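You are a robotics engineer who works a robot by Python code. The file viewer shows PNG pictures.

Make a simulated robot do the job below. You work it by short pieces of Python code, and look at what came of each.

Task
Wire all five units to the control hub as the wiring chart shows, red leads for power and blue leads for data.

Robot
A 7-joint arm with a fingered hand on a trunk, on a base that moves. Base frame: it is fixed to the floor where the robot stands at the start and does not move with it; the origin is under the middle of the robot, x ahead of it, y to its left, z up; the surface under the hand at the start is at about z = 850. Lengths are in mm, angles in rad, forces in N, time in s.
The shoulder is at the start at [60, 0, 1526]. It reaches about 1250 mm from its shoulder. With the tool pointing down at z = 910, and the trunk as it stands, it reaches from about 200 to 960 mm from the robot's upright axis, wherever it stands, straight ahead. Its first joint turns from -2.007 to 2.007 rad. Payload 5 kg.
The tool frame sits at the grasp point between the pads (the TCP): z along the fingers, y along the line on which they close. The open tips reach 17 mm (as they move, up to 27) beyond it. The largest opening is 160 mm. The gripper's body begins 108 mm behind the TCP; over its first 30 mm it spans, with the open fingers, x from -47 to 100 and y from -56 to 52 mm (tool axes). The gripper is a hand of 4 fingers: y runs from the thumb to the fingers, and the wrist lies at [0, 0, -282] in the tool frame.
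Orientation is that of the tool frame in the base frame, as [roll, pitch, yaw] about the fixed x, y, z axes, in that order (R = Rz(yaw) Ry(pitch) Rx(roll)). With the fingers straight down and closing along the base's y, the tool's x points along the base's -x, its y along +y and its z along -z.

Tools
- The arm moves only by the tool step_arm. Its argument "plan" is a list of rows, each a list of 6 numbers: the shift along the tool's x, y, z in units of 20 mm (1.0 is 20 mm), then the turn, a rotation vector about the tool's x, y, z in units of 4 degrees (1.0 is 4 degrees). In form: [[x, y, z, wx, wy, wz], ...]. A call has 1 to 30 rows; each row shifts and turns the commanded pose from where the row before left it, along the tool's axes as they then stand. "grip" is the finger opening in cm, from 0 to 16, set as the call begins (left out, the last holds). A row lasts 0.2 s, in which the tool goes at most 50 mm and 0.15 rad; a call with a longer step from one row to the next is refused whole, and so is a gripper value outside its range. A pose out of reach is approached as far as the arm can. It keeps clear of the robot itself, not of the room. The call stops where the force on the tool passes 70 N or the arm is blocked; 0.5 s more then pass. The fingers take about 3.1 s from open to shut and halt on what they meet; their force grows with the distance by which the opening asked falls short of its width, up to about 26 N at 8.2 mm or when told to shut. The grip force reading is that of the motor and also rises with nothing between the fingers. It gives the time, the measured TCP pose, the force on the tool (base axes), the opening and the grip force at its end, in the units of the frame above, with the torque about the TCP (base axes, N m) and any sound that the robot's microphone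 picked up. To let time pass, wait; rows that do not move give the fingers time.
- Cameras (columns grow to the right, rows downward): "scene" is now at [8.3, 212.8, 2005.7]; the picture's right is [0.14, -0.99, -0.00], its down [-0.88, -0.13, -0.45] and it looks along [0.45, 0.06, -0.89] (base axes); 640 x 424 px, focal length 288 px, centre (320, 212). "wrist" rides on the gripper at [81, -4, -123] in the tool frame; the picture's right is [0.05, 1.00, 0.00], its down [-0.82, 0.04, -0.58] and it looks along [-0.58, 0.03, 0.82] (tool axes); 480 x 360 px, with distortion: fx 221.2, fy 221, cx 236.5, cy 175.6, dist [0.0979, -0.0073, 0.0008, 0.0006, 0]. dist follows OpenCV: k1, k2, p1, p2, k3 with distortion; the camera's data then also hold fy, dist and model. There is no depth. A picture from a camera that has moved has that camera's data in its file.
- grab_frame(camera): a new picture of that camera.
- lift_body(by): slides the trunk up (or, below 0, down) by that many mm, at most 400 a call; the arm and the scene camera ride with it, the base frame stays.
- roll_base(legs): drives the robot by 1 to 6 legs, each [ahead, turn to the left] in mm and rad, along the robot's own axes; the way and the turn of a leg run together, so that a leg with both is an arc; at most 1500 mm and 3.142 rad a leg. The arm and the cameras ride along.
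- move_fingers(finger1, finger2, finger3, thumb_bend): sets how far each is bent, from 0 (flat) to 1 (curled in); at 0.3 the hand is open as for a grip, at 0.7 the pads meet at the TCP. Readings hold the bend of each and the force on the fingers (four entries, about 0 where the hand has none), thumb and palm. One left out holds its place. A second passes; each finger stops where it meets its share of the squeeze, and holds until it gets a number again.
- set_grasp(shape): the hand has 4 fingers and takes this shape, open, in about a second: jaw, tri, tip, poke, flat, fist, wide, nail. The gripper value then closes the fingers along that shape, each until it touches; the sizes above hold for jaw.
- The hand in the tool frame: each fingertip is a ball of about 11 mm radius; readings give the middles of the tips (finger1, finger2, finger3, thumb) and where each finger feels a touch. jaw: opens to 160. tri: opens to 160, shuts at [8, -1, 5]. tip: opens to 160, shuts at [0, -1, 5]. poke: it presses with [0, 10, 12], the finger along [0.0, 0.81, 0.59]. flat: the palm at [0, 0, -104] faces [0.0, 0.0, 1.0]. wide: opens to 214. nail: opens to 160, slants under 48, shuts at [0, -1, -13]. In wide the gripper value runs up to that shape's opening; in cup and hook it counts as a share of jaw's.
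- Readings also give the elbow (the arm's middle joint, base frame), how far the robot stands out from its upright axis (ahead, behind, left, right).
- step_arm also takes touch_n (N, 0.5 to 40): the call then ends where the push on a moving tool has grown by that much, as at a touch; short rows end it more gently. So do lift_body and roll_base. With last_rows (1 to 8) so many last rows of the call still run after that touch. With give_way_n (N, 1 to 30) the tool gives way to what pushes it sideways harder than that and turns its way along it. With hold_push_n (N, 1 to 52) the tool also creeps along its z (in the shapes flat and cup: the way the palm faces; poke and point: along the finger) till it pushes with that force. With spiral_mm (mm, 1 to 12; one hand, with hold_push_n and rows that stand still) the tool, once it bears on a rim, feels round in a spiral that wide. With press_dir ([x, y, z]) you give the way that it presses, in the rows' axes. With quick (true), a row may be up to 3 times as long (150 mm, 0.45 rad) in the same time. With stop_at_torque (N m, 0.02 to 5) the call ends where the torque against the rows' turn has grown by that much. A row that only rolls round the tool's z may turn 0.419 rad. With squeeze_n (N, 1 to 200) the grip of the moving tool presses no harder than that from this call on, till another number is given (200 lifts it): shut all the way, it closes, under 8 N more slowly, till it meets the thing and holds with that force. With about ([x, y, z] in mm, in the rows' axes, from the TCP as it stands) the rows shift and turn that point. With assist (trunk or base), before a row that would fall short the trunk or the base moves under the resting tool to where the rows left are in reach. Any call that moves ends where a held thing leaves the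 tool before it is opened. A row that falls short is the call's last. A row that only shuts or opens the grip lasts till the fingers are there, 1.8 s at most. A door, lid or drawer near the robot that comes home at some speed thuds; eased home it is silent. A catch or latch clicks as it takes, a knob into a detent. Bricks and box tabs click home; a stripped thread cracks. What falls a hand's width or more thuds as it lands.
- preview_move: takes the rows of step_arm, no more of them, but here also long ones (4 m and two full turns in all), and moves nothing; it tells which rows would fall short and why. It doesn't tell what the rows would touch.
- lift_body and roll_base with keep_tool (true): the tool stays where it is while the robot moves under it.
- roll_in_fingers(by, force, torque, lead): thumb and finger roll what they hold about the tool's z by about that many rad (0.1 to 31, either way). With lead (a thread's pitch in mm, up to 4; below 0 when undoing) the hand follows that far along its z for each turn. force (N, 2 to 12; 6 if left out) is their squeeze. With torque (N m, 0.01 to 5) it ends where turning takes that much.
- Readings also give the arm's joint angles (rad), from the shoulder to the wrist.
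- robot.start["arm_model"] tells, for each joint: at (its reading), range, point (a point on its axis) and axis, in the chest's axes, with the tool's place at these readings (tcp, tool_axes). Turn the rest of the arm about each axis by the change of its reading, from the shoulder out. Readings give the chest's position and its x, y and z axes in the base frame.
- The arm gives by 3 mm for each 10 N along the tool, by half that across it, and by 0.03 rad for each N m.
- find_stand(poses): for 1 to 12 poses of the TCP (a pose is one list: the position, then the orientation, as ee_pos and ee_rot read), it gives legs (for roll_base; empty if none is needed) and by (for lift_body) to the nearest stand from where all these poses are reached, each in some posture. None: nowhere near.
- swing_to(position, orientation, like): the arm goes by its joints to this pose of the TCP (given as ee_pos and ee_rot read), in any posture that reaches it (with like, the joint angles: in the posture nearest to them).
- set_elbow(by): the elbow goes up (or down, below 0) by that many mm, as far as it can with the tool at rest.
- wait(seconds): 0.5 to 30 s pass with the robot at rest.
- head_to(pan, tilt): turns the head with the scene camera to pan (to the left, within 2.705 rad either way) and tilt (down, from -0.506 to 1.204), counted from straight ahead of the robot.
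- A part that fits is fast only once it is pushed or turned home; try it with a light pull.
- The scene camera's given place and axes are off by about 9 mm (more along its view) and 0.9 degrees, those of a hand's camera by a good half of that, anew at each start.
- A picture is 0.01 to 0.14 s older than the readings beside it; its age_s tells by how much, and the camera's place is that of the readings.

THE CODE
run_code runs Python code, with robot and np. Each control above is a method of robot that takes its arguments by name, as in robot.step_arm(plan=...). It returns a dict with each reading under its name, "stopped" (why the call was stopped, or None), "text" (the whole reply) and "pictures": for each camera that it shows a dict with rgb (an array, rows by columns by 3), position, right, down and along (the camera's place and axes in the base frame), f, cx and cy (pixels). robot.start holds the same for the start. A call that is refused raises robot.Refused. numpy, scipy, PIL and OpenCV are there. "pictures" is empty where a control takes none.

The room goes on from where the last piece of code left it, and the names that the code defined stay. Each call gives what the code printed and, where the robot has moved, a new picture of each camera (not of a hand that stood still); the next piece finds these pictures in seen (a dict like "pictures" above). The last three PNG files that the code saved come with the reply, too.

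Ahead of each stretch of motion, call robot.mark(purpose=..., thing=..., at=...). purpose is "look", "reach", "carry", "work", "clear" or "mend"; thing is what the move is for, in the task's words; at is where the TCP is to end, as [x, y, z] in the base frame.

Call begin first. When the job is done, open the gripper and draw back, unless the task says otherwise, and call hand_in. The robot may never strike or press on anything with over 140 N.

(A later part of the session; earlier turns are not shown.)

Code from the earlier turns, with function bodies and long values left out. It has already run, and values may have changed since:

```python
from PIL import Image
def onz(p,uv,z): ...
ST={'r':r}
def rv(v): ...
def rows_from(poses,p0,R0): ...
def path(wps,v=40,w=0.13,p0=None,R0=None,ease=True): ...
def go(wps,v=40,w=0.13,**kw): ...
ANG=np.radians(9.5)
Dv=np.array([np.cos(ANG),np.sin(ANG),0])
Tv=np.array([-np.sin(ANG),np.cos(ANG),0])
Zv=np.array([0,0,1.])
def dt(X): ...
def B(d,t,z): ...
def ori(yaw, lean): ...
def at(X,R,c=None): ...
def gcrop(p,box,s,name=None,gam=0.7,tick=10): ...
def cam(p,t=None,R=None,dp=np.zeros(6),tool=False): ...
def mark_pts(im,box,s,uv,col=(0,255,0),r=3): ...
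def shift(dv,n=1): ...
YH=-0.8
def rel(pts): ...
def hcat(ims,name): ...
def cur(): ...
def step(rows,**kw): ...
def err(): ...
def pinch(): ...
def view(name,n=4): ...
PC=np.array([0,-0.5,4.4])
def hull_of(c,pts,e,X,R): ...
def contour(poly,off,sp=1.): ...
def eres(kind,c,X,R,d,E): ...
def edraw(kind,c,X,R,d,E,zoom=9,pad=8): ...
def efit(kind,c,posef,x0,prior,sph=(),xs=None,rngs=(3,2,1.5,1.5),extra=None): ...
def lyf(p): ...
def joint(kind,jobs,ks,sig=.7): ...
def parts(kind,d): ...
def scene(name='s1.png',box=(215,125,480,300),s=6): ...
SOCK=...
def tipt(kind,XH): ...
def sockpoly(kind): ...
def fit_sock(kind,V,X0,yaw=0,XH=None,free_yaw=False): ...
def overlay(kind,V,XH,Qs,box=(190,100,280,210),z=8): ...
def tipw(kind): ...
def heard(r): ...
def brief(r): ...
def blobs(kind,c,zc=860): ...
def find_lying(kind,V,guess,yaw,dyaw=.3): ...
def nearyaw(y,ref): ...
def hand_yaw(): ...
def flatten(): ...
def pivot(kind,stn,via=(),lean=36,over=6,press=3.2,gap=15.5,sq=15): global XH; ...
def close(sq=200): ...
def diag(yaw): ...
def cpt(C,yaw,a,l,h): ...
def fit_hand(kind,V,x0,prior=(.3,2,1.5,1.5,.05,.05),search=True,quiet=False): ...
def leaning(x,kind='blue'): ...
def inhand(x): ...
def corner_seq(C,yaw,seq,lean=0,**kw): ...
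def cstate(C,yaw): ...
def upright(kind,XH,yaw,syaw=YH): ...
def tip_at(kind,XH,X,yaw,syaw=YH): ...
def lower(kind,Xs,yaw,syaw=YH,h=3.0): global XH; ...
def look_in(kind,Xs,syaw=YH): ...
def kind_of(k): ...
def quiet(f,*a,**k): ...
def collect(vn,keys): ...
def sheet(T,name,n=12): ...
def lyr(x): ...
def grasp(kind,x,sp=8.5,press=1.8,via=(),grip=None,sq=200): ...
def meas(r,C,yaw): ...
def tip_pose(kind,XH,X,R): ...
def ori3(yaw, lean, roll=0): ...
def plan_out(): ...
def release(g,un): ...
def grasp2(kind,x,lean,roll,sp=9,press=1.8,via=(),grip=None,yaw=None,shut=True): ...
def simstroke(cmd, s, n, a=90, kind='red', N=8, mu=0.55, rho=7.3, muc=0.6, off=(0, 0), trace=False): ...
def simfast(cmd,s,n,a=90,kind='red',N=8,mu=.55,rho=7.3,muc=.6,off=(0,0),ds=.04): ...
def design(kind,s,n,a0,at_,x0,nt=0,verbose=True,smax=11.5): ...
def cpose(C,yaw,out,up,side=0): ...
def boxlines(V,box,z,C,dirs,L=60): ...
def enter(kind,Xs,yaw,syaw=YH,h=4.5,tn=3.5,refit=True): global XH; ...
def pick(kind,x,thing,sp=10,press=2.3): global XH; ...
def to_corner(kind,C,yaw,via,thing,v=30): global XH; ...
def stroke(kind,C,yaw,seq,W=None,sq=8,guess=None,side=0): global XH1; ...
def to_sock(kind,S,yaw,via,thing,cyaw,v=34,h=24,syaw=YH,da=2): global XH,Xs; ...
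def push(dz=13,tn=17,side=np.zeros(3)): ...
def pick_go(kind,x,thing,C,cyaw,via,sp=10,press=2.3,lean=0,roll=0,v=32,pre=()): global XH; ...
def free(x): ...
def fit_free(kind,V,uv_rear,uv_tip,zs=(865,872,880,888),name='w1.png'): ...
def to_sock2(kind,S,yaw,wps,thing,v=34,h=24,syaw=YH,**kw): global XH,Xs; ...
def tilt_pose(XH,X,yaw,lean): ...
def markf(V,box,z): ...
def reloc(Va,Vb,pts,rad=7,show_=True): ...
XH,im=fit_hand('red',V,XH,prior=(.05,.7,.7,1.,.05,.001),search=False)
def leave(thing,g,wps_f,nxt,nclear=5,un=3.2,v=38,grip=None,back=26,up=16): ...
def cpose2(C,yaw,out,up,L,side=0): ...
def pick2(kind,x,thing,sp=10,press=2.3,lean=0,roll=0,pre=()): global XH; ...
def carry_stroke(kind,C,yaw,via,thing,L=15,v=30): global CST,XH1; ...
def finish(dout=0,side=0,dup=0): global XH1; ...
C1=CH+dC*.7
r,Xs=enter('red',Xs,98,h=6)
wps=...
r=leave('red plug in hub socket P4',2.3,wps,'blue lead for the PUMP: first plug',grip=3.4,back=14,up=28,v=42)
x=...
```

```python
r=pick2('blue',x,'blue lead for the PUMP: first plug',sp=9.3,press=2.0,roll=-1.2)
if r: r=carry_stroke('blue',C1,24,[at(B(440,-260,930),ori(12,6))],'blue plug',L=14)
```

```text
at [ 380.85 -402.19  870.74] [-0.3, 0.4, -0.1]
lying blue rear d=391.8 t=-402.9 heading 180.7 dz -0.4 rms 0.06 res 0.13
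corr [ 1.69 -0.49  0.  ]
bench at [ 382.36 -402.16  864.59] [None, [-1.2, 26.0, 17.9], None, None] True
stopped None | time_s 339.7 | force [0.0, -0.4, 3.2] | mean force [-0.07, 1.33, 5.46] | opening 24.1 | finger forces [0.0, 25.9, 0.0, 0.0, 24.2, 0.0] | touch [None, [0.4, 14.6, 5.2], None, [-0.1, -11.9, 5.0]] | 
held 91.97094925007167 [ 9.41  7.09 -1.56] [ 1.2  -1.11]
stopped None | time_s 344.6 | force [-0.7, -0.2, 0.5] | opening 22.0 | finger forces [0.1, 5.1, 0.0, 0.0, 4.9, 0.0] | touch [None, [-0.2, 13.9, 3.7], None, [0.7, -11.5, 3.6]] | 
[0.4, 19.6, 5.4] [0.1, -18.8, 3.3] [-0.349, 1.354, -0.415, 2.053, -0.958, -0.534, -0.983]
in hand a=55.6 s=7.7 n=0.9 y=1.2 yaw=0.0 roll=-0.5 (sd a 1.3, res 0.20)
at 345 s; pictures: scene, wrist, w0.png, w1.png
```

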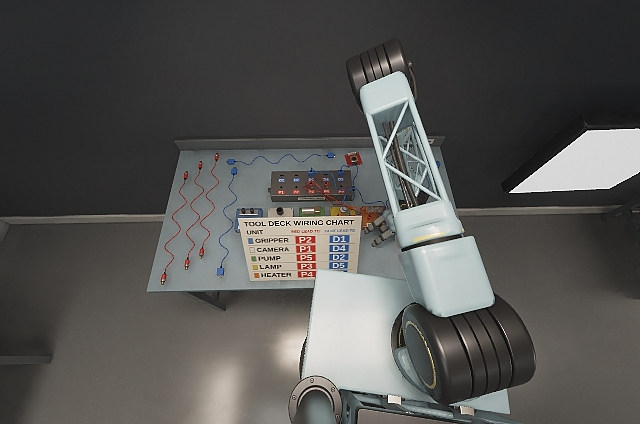

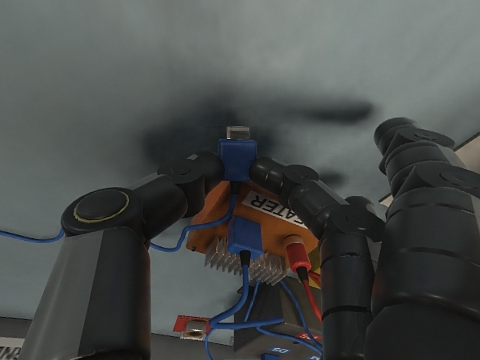

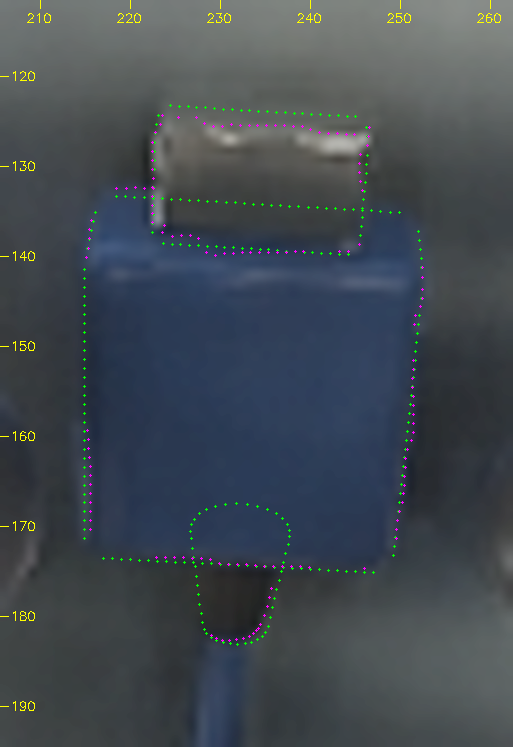

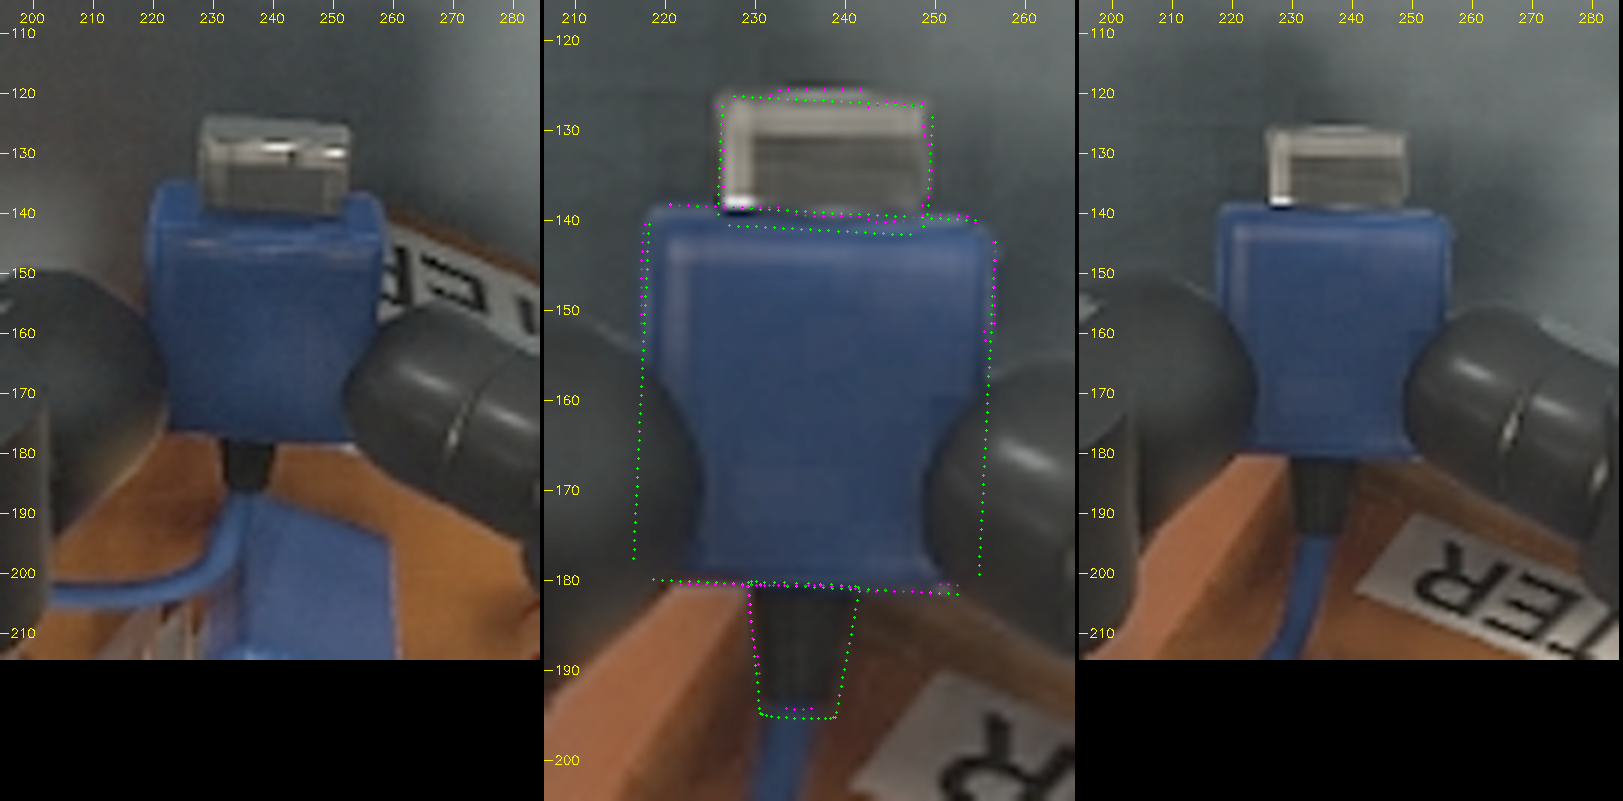

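```python
XH[3]=.6; r=finish(dout=0)
```

```text
stopped None | time_s 346.0 | force [-2.1, -1.5, 1.6] | opening 20.3 | finger forces [0.1, 4.9, 0.0, 0.0, 5.3, 0.0] | touch [None, [-0.1, 14.5, 4.9], None, [0.3, -12.3, 2.2]] | 
measured P out 9.6 up -5.7 side -1.1
[0.4, 19.6, 5.4] [0.1, -18.8, 3.3]
in hand a=38.2 s=6.2 n=-1.3 y=1.5 yaw=0.7 roll=1.0 (sd a 1.2, res 0.16)
at 346 s; pictures: scene, wrist, w1.png
```

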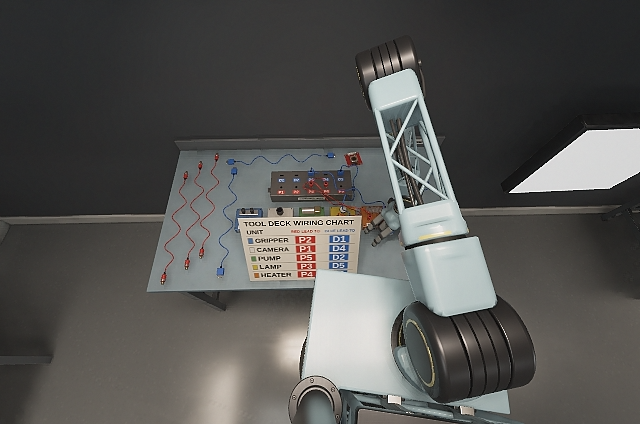

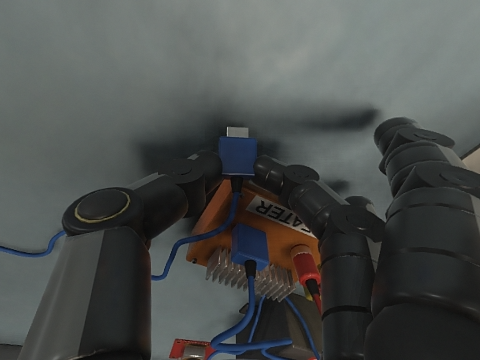

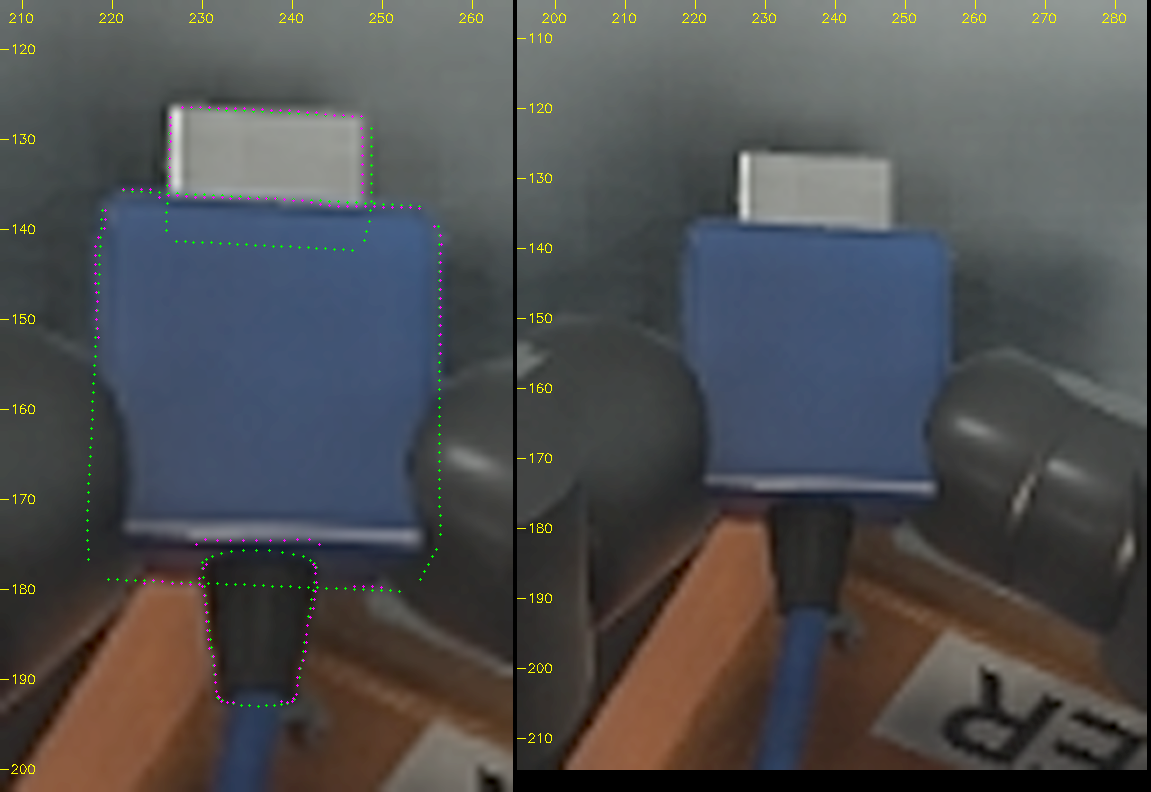

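```python
W=ST['want']; Pw=W[0]+W[1]@PC; o=diag(24); P1=Pw+o*2.0-Zv*2.6
r=step(rows_from([at(Pw+o*1-Zv*1.3,ori(24,-4)),at(P1,ori(24,-11)),at(P1,ori(24,-18)),at(P1,ori(24,-24)),at(P1,ori(24,-29))],*W),touch_n=9); brief(r); meas(r,C1,24)
V1=view('c2',3); XH1,im=fit_hand('blue',V1,[.25,6,-2,1.5,0,0],prior=(.2,1.5,1.5,1.5,.08,.06)); hcat([im,gcrop(V1,(195,105,285,215),7)],'w1.png')
```

```text
stopped None | time_s 348.1 | force [-3.8, -0.8, 4.4] | opening 20.0 | finger forces [0.0, 5.8, 3.1, 0.0, 5.4, 0.0] | touch [None, [0.3, 13.9, 5.8], [-39.9, 84.3, -23.1], [-0.8, -12.0, 2.7]] | 
measured P out 11.0 up -7.0 side -3.0
in hand a=18.0 s=5.8 n=-1.8 y=1.7 yaw=2.3 roll=1.1 (sd a 0.7, res 0.11)
at 348 s; pictures: scene, wrist, w1.png
```

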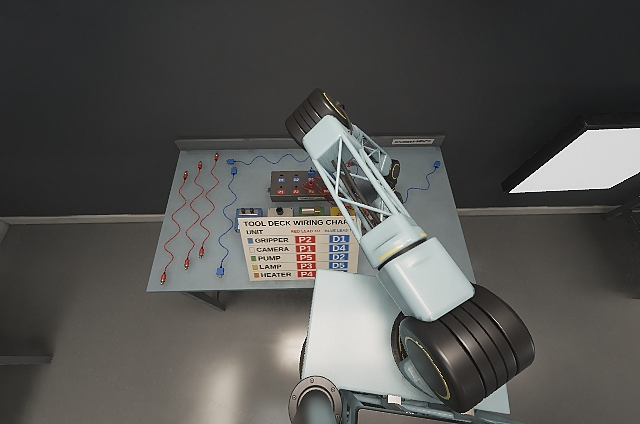

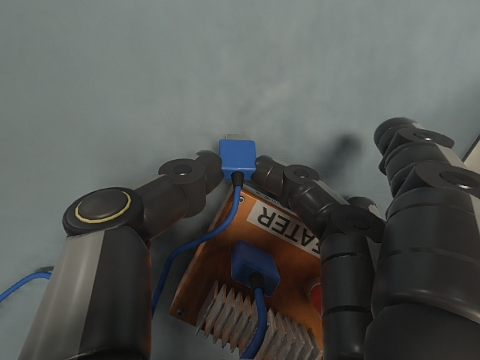

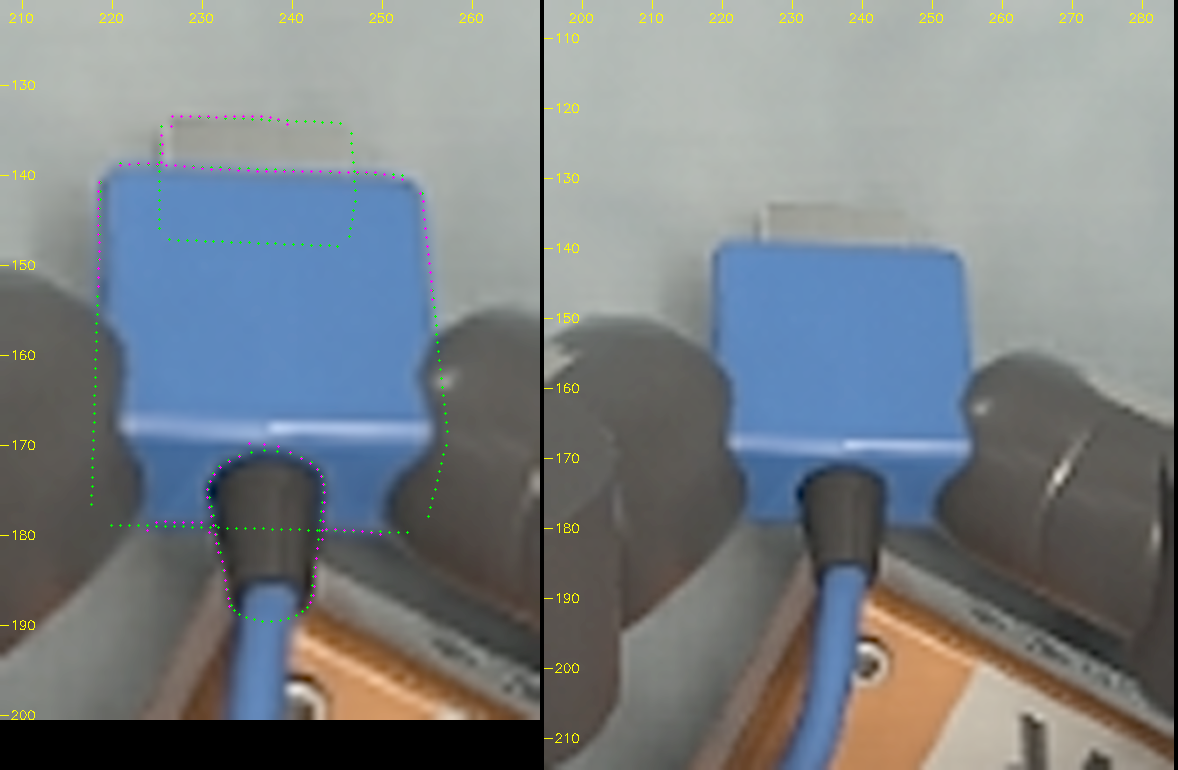

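```python
XH=XH1.copy(); XH[0]+=np.radians(6); P0=B(*pinch()); SOCK['PuD']=SOCK['LD']+(SOCK['LD']-SOCK['HD']); SOCK['PuP']=SOCK['LP']+(SOCK['LP']-SOCK['HP']); print(dt(SOCK['PuD']))
wps=[at(P0+o*10+Zv*16,ori(24,-25)),at(P0+o*8+Zv*85,ori(32,-12)),at(B(610,-90,1060),ori(85,6)),at(B(620,80,1085),ori(148,17)),at(B(578,186,1035),ori(177,22))]
r=to_sock2('blue',SOCK['PuD'],180,wps,'blue lead: first plug to the PUMP data socket',v=34,h=30,squeeze_n=200)
```

```text
[568.13 190.15 886.88]
stopped None | time_s 354.0 | force [-0.3, 0.2, 0.0] | opening 18.9 | finger forces [0.1, 22.2, 0.1, 0.0, 22.3, 0.0] | touch [None, [0.0, 14.0, 4.3], None, [-0.2, -12.5, 3.2]] | 
[[29.7, 95.6, 4.2], [-1.0, 17.7, 4.4], [-30.4, 94.9, 4.1], [-0.5, -17.7, 3.3]] [-0.764, 1.312, -0.358, 1.588, -2.457, -0.824, -1.744] [424.2, 331.5, 1616.2]
in hand a=22.3 s=5.4 n=-0.5 y=1.6 yaw=2.3 roll=1.1 (sd a 0.7, res 0.16)
socket [565.64 190.24 886.88] off map [-2.49  0.09] yaw -1.0 grow -0.62 n 79 score 5.9
at 354 s; pictures: scene, wrist, w1.png
```

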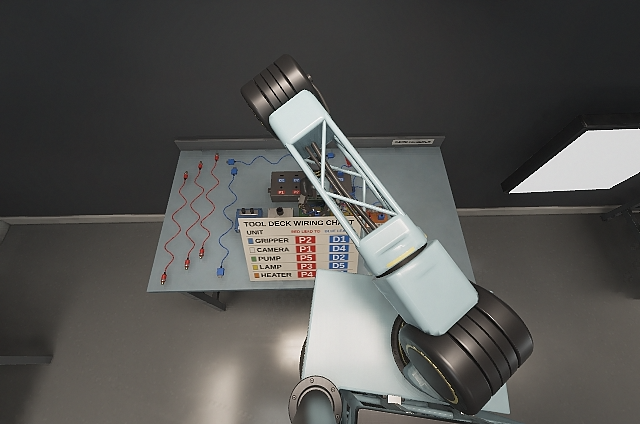

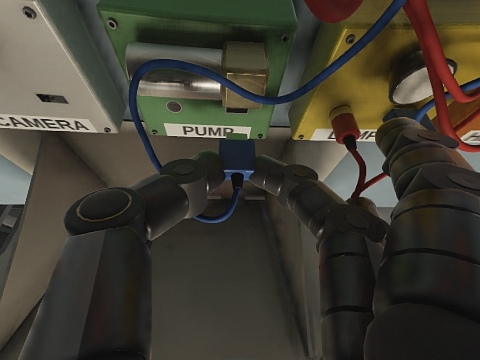

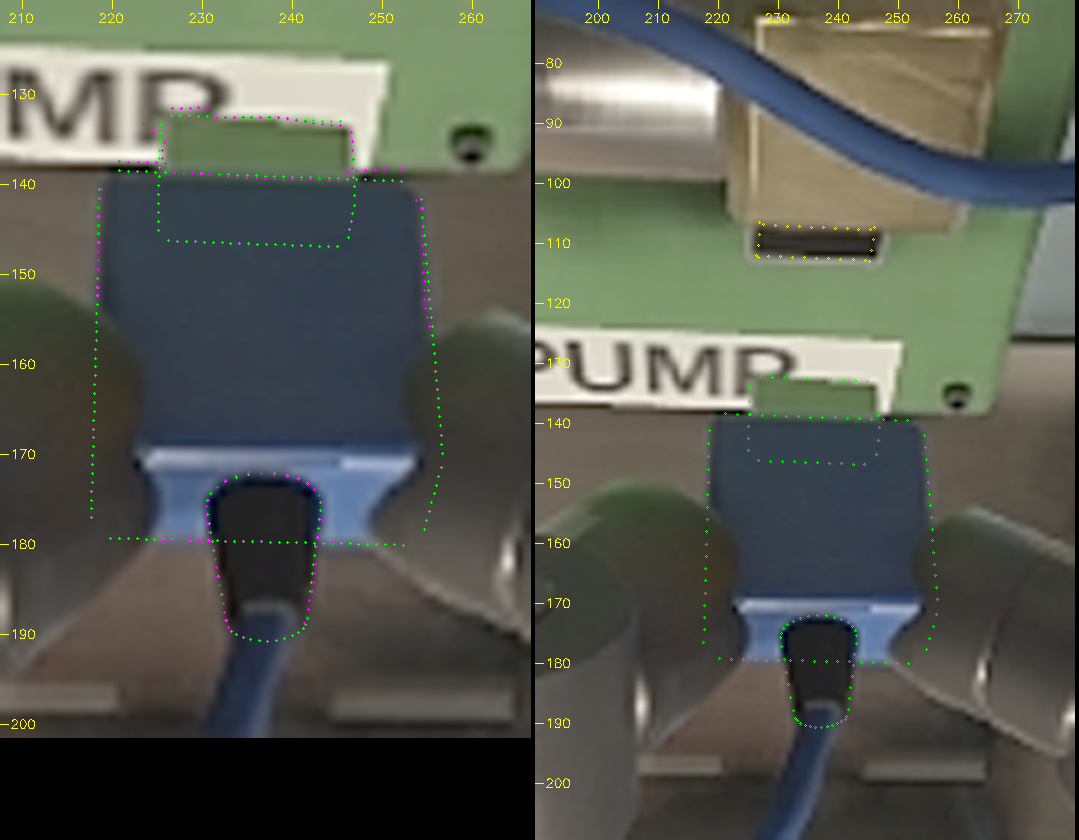

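```python
robot.mark(purpose='work',thing='blue plug into the PUMP data socket',at=[float(v) for v in tip_at('blue',XH,SOCK['PuD']-Zv*8.7,180)[0]])
r=flatten(); brief(r); print(r['fingertips'])
V=view('hp',6); XH,im=fit_hand('blue',V,XH,prior=(.06,1.,1.,1.5,.05,.05),search=False)
Xr,_,Q=fit_sock('red',V,SOCK['PuP'],0,XH); Xd=Xr+(SOCK['LD']-SOCK['LP']+SOCK['HD']-SOCK['HP'])/2; print(dt(Xd))
c=cam(V); box=(155,85,275,145); i2=gcrop(V,box,10); mark_pts(i2,box,10,Q,col=(255,255,0),r=1); mark_pts(i2,box,10,contour(*hull_of(c,sockpoly('blue'),0,Xd,rv(Zv*(ANG+np.radians(YH)))),1.)[0],col=(255,255,0),r=1)
hcat([im,i2],'w1.png')
```

```text
stopped None | time_s 355.0 | force [1.5, 0.0, -0.9] | mean force [0.12, -0.2, 0.06] | opening 130.2 | finger forces [0.1, 22.1, 0.1, 0.0, 22.2, 0.0] | touch [None, [0.5, 14.1, 5.0], None, [0.5, -11.7, 2.1]] | 
[[29.8, 122.2, -13.8], [-1.0, 17.7, 4.4], [-30.5, 122.3, -15.0], [-0.5, -17.7, 3.3]]
in hand a=22.3 s=5.1 n=-0.2 y=1.7 yaw=2.4 roll=1.0 (sd a 0.6, res 0.15)
socket [567.74 240.3  887.03] off map [-0.66  0.23] yaw 0.0 grow -0.33 n 56 score 6.2
[567.21 190.4  886.99]
at 355 s; pictures: scene, wrist, w1.png
```

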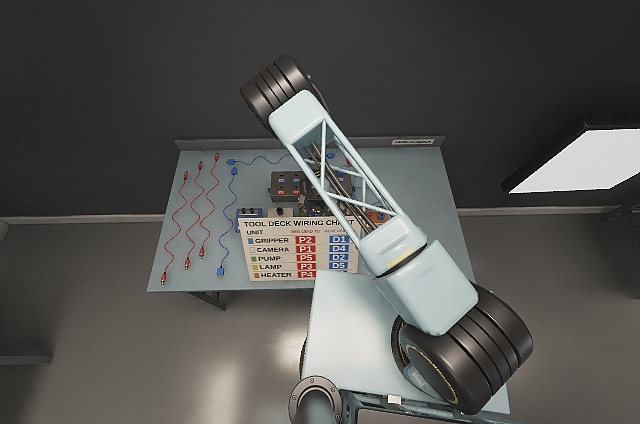

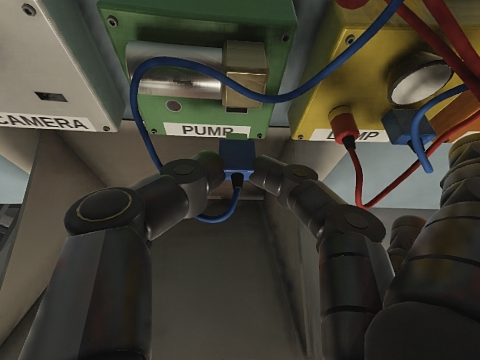

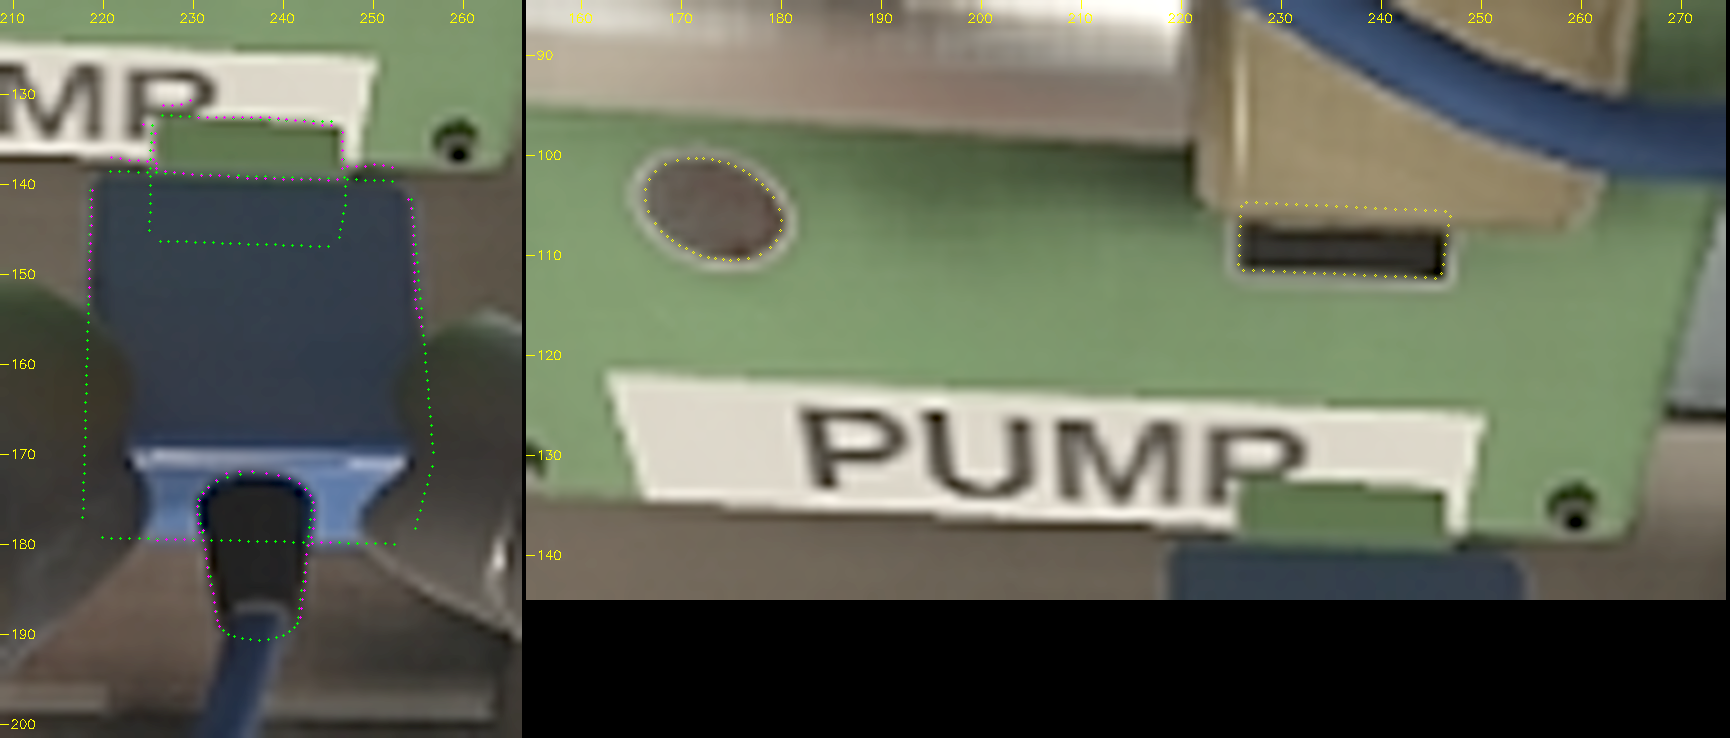

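```python
def enter2(kind,Xs,yaw,Vref,pts,syaw=YH,h=6,tn=3.5):
    global XH
    r=go([tip_at(kind,XH,Xs+Zv*h,yaw,syaw)],v=12)
    if r['stopped']: return r
    V=view('in0'); XH,im=fit_hand(kind,V,XH,prior=(.04,.5,.5,1.,.05,.05 if kind=='blue' else .001),search=False)
    dp=reloc(Vref,V,pts,rad=5); p,R=cur(); print('reloc',dt(dp[:3]))
    tp=p+dp[:3]+rv(dp[3:])@R@tipt(kind,XH)[0]; d0=Xs+Zv*2-tp; print('correction',dt(d0))
    Q=contour(*hull_of(cam(V,dp=dp),sockpoly(kind),0,Xs,rv(Zv*(ANG+np.radians(syaw)))),1.)[0]; im0=overlay(kind,V,XH,Q,(190,90,280,200),6)
    if np.hypot(*d0[:2])>2.5: Image.fromarray(im0).save('w1.png'); return None
    r=step(rel([d0,d0-Zv*2.2,d0-Zv*4.4,d0-Zv*6.6]),touch_n=tn); brief(r)
    V=view('in'); XH2,im=fit_hand(kind,V,XH,prior=(.06,.5,.5,1.,.05,.05 if kind=='blue' else .001),search=False); dp=reloc(Vref,V,pts,rad=5); p,R=cur(); print('tip-socket',dt(p+dp[:3]+rv(dp[3:])@R@tipt(kind,XH2)[0]-Xs))
    Q=contour(*hull_of(cam(V,dp=dp),sockpoly(kind),0,Xs,rv(Zv*(ANG+np.radians(syaw)))),1.)[0]
    hcat([im0,overlay(kind,V,XH2,Q,(190,90,280,200),6)],'w1.png'); return r
Xs=Xd-Dv*.2; Vp=V; cp=cam(Vp); ptsP=[onz(cp,np.array(q,float),887) for q in((113,21),(285,38),(186,129),(166,124),(259,136),(48,96))]
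r=enter2('blue',Xs,180,Vp,ptsP)
```

```text
in hand a=22.8 s=5.1 n=-0.1 y=1.7 yaw=2.3 roll=1.1 (sd a 0.6, res 0.10)
[624. 261. 887.] [105.  44.] [ 0.95 -2.    0.  ]
[621. 165. 887.] [288.  61.] [ 0.57 -3.   -0.5 ]
[542. 234. 887.] [183. 149.] [ 0.98 -0.75 -0.5 ]
[547. 250. 887.] [162. 144.] [ 0.99 -0.75 -0.25]
[535. 167. 887.] [260. 156.] [ 0.65  0.   -0.5 ]
[570. 327. 887.] [ 36. 118.] [0.97 1.5  0.25]
reloc [ 0.14 -1.3   1.15]
correction [-0.75  0.92 -5.32]
stopped stopped in row 4: the force on the tool changed by as much as was asked; the commanded pose now lies on the row's line, as far along as the tool got | time_s 357.7 | force [-0.7, -0.5, 0.9] | opening 131.1 | finger forces [0.0, 22.5, 0.0, 0.1, 21.9, 0.0] | touch [None, [0.2, 14.0, 5.1], None, [0.1, -12.8, 3.0]] | 
in hand a=15.3 s=5.5 n=0.1 y=1.8 yaw=2.2 roll=1.8 (sd a 0.7, res 0.20)
[624. 261. 887.] [101.  52.] [ 0.93 -1.75  2.  ]
[621. 165. 887.] [292.  69.] [ 0.76 -2.5   1.25]
[542. 234. 887.] [183. 157.] [ 0.35 -2.   -3.75]
[547. 250. 887.] [161. 152.] [ 0.99 -0.5   0.75]
[535. 167. 887.] [262. 163.] [ 0.59 -0.5  -5.5 ]
[570. 327. 887.] [ 30. 127.] [0.98 7.   1.75]
tip-socket [-4.38  0.42 -2.49]
at 358 s; pictures: scene, wrist, w1.png
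```

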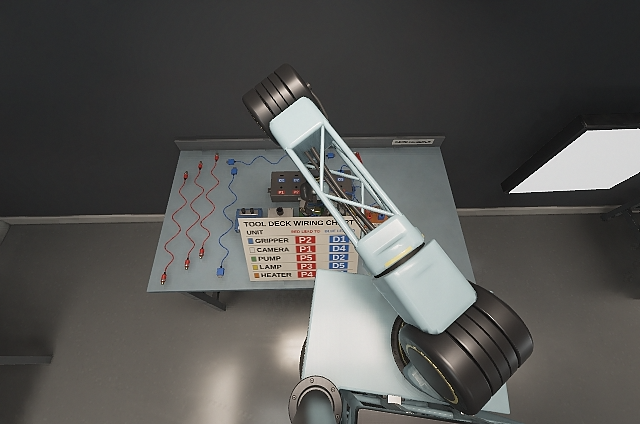

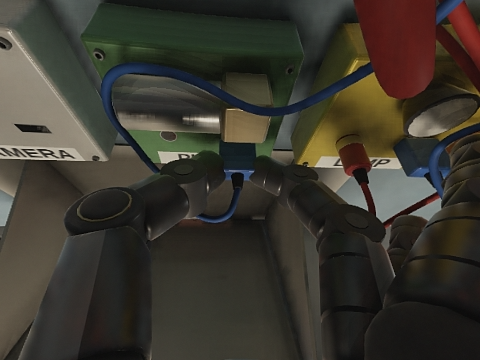

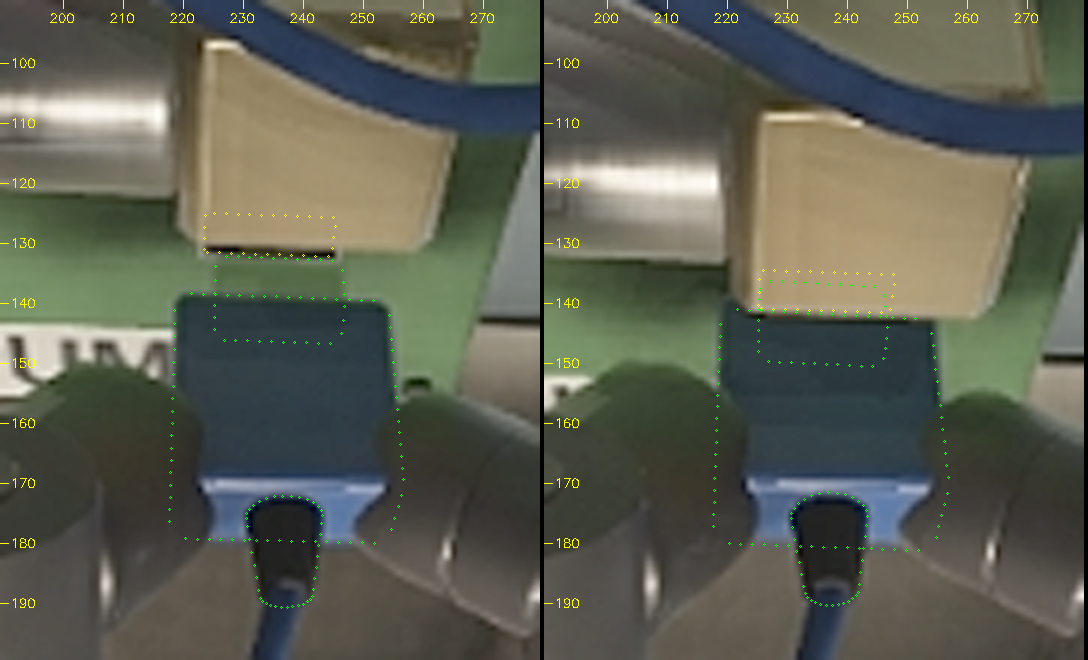

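```python
r=push(11.5,tn=14,side=-Tv*.2)
```

```text
stopped None | time_s 359.0 | force [-1.4, -1.2, 10.6] | opening 130.9 | finger forces [0.0, 24.6, 0.0, 0.0, 23.5, 0.1] | touch [None, [0.3, 15.4, 4.8], None, [0.5, -10.6, 2.8]] | 
['heard: snap']
at 359 s; pictures: scene, wrist, w1.png
```

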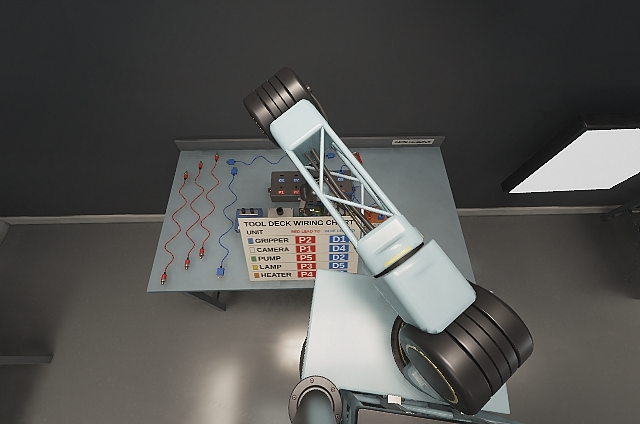

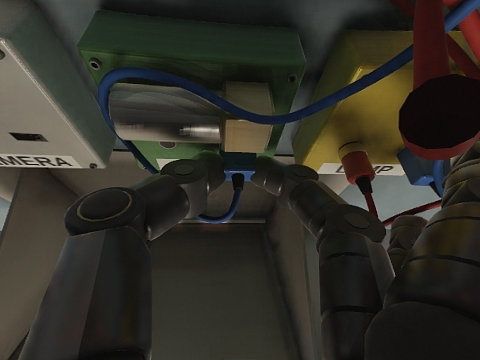

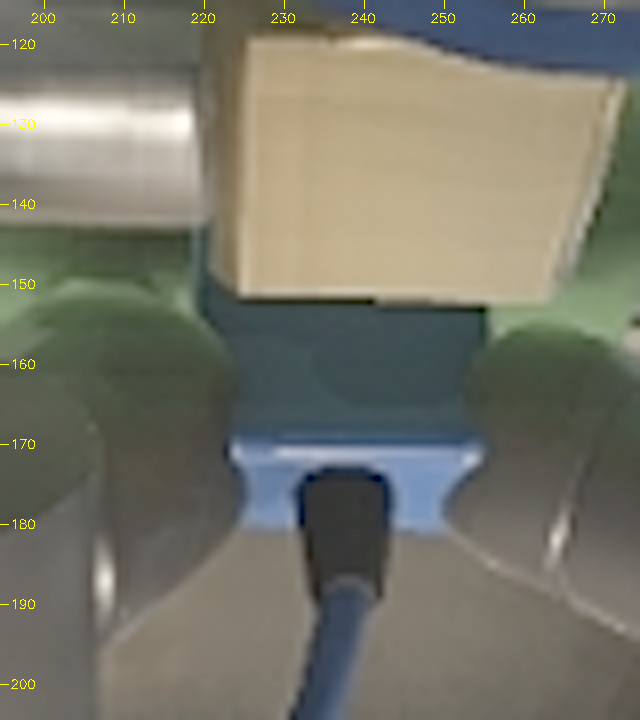

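```python
P0=B(*pinch()); p,R=cur(); robot.mark(purpose='clear',thing='blue plug in the PUMP data socket',at=[float(v) for v in p+Zv*120])
r=step(shift(Zv*3.3,1)); r=step([[0]*6],grip=3.3); brief(r)
if r['opening']>29 and max(r['finger forces'])<5:
    r=go([at(P0+Zv*40+Dv*8,R),at(P0+Zv*95+Dv*16,ori(178,19))],v=16); brief(r)
    V=view('x'); s=scene()
```

```text
stopped None | time_s 360.6 | force [-0.3, -0.2, 1.4] | mean force [-0.02, -0.85, 0.99] | opening 37.3 | finger forces [0.1, 0.1, 0.0, 0.0, 0.0, 0.0] | 
stopped None | time_s 362.5 | force [0.4, 0.6, -0.6] | opening 32.2 | finger forces [0.0, 0.0, 0.0, 0.0, 0.0, 0.0] |
at 363 s; pictures: scene, wrist, s1.png
```

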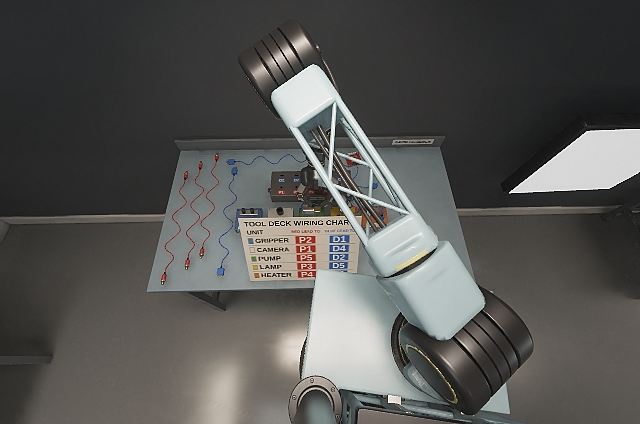

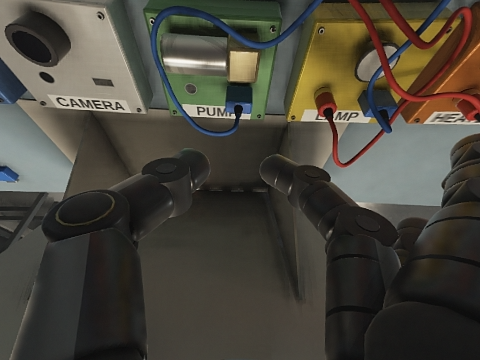

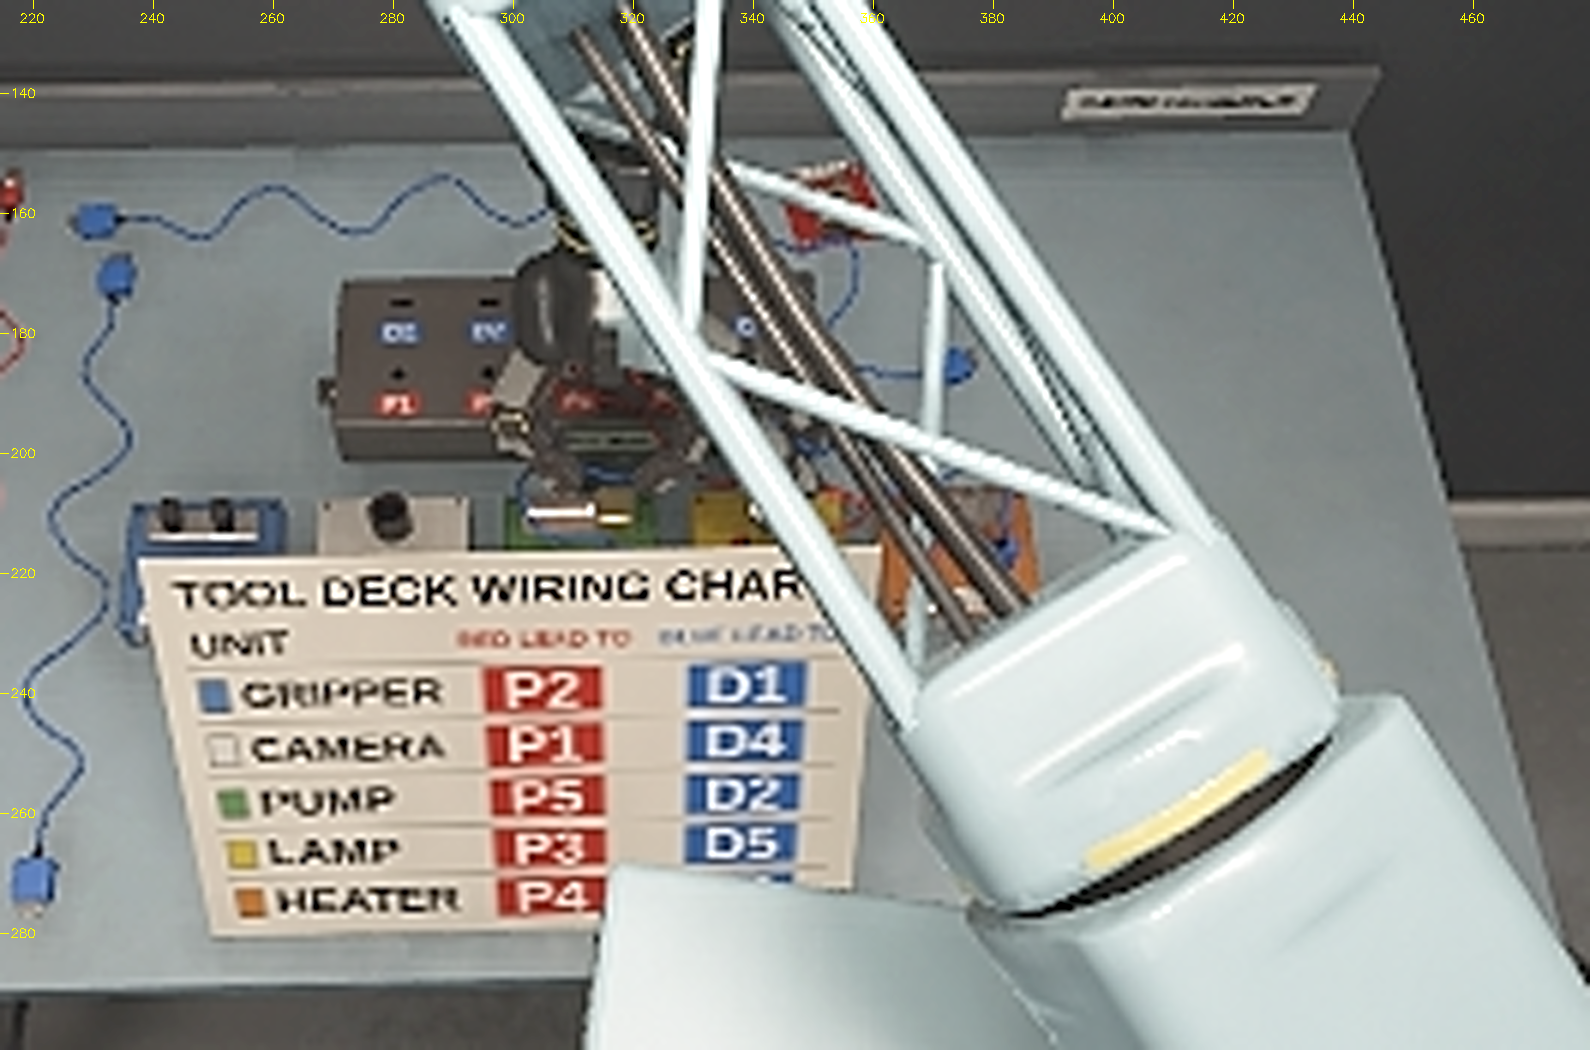

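```python
g=dt(onz(s,np.array([373.,185.5]),858)); print(g)
wps=[at(B(610,150,1065),ori(168,14)),at(B(700,0,1070),ori(125,5)),at(B(g[0],g[1]-5,990),ori(94,0)),at(B(g[0],g[1]-2,935),ori(88,0))]
robot.mark(purpose='reach',thing='blue lead from the PUMP: second plug',at=[float(v) for v in wps[-1][0]])
r=go(wps,v=38); brief(r); V=view('n'); s=scene(); print(blobs('blue',cam(V)))
```

```text
[746.43 -75.29 858.  ]
stopped None | time_s 366.0 | force [0.0, -0.9, -0.8] | opening 32.2 | finger forces [0.0, 0.0, 0.0, 0.0, 0.0, 0.0] | 
[array([746.16, -74.4 , 860.  ]), array([794.15, 188.02, 860.  ]), array([794.21, 357.93, 860.  ]), array([799.61, 412.42, 860.  ])]
at 366 s; pictures: scene, wrist, s1.png
```

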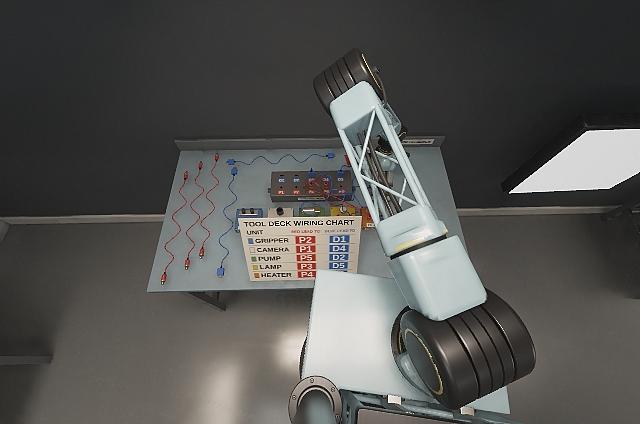

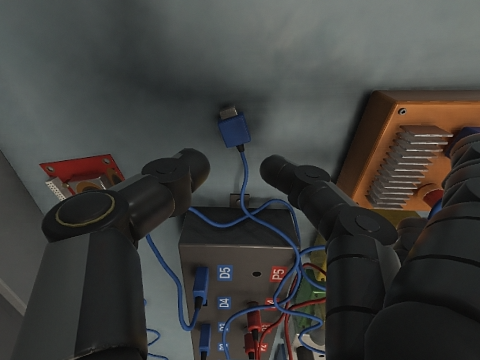

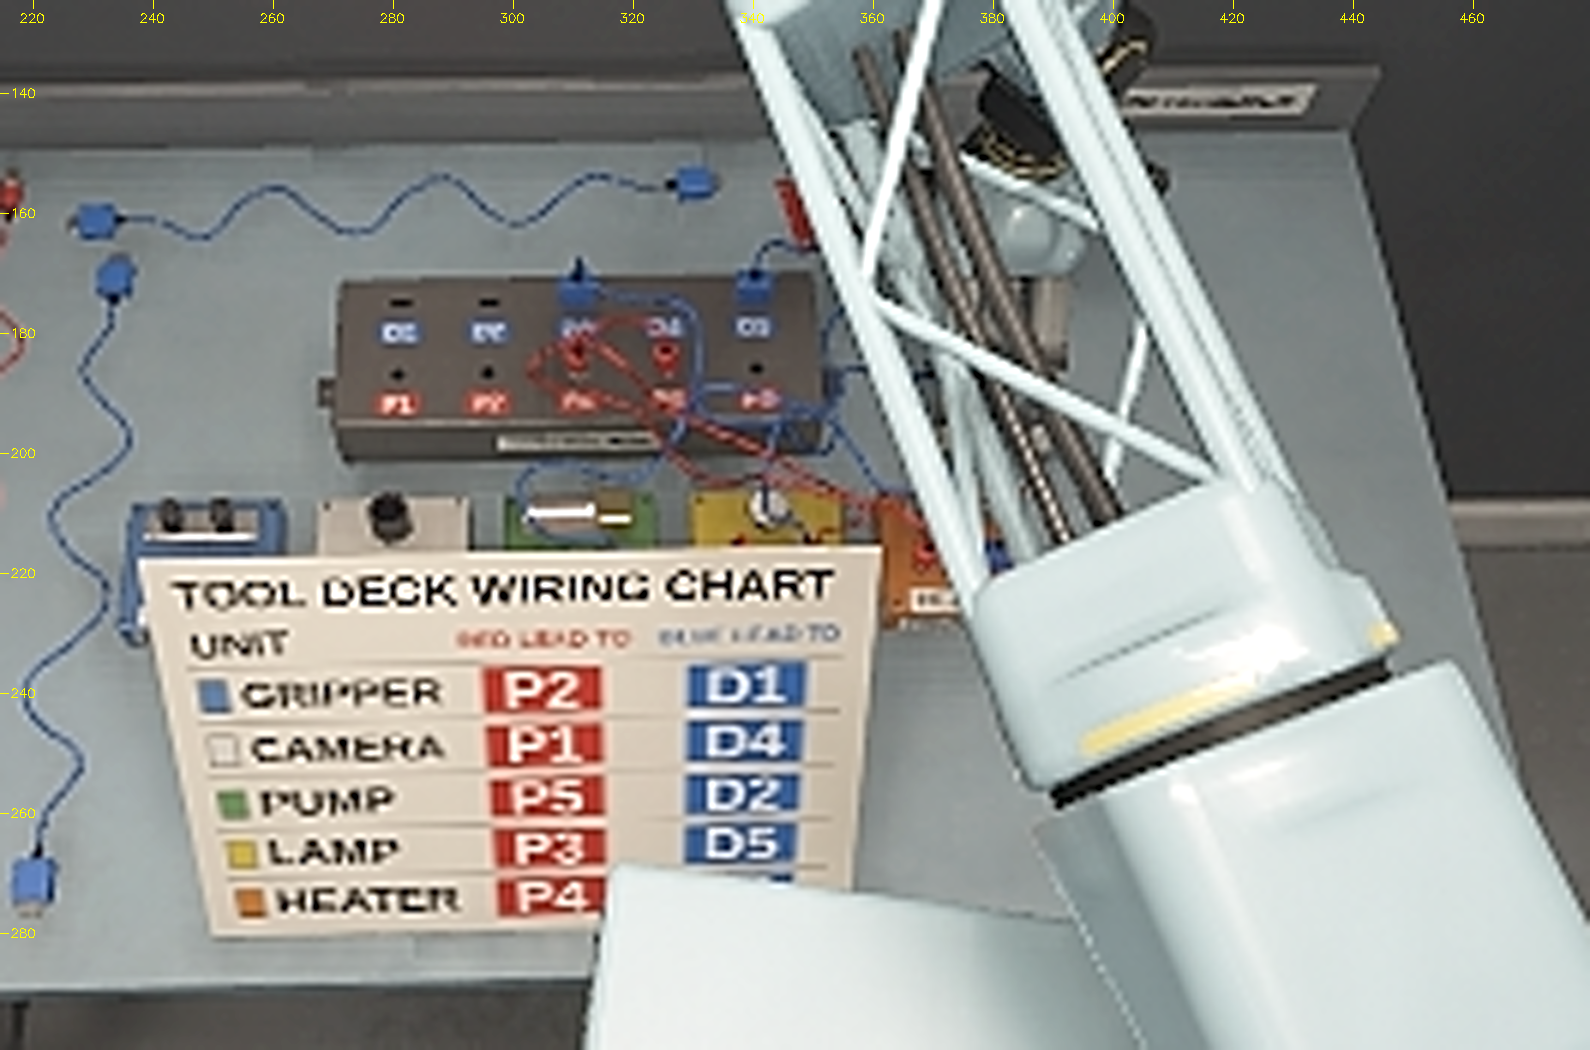

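```python
c=cam(V); x,im0=find_lying('blue',V,np.array([746,-75]),-76)
def free6(x): return B(x[0],x[1],x[2]),rv(Zv*(ANG+x[3]))@rv(np.array([0,x[4],0]))@rv(np.array([x[5],0,0]))
ims=[im0]
for pit in(0,.3):
    xf,sd,m,im=efit('blue',c,free6,np.array([x[0],x[1],856.1+28*np.sin(pit),x[2],pit,0]),[4,4,4,.2,.25,.2],(),rngs=(3,2,1.5,1.5)); print(xf[:3],np.degrees(xf[3:]),m,sd); ims.append(im)
hcat(ims,'w1.png')
```

```text
lying blue rear d=741.6 t=-60.6 heading -70.4 dz 0.0 rms 0.04 res 0.16
[741.55 -60.45 856.33] [-69.62   4.84  -2.05] 0.20689501548976819 [0.17 0.9  1.63 0.01 0.04 0.05]
[741.1  -58.67 855.44] [-67.91  16.22  -8.24] 0.22657620400087108 [0.15 0.65 1.56 0.01 0.03 0.09]
at 366 s; pictures: w1.png
```

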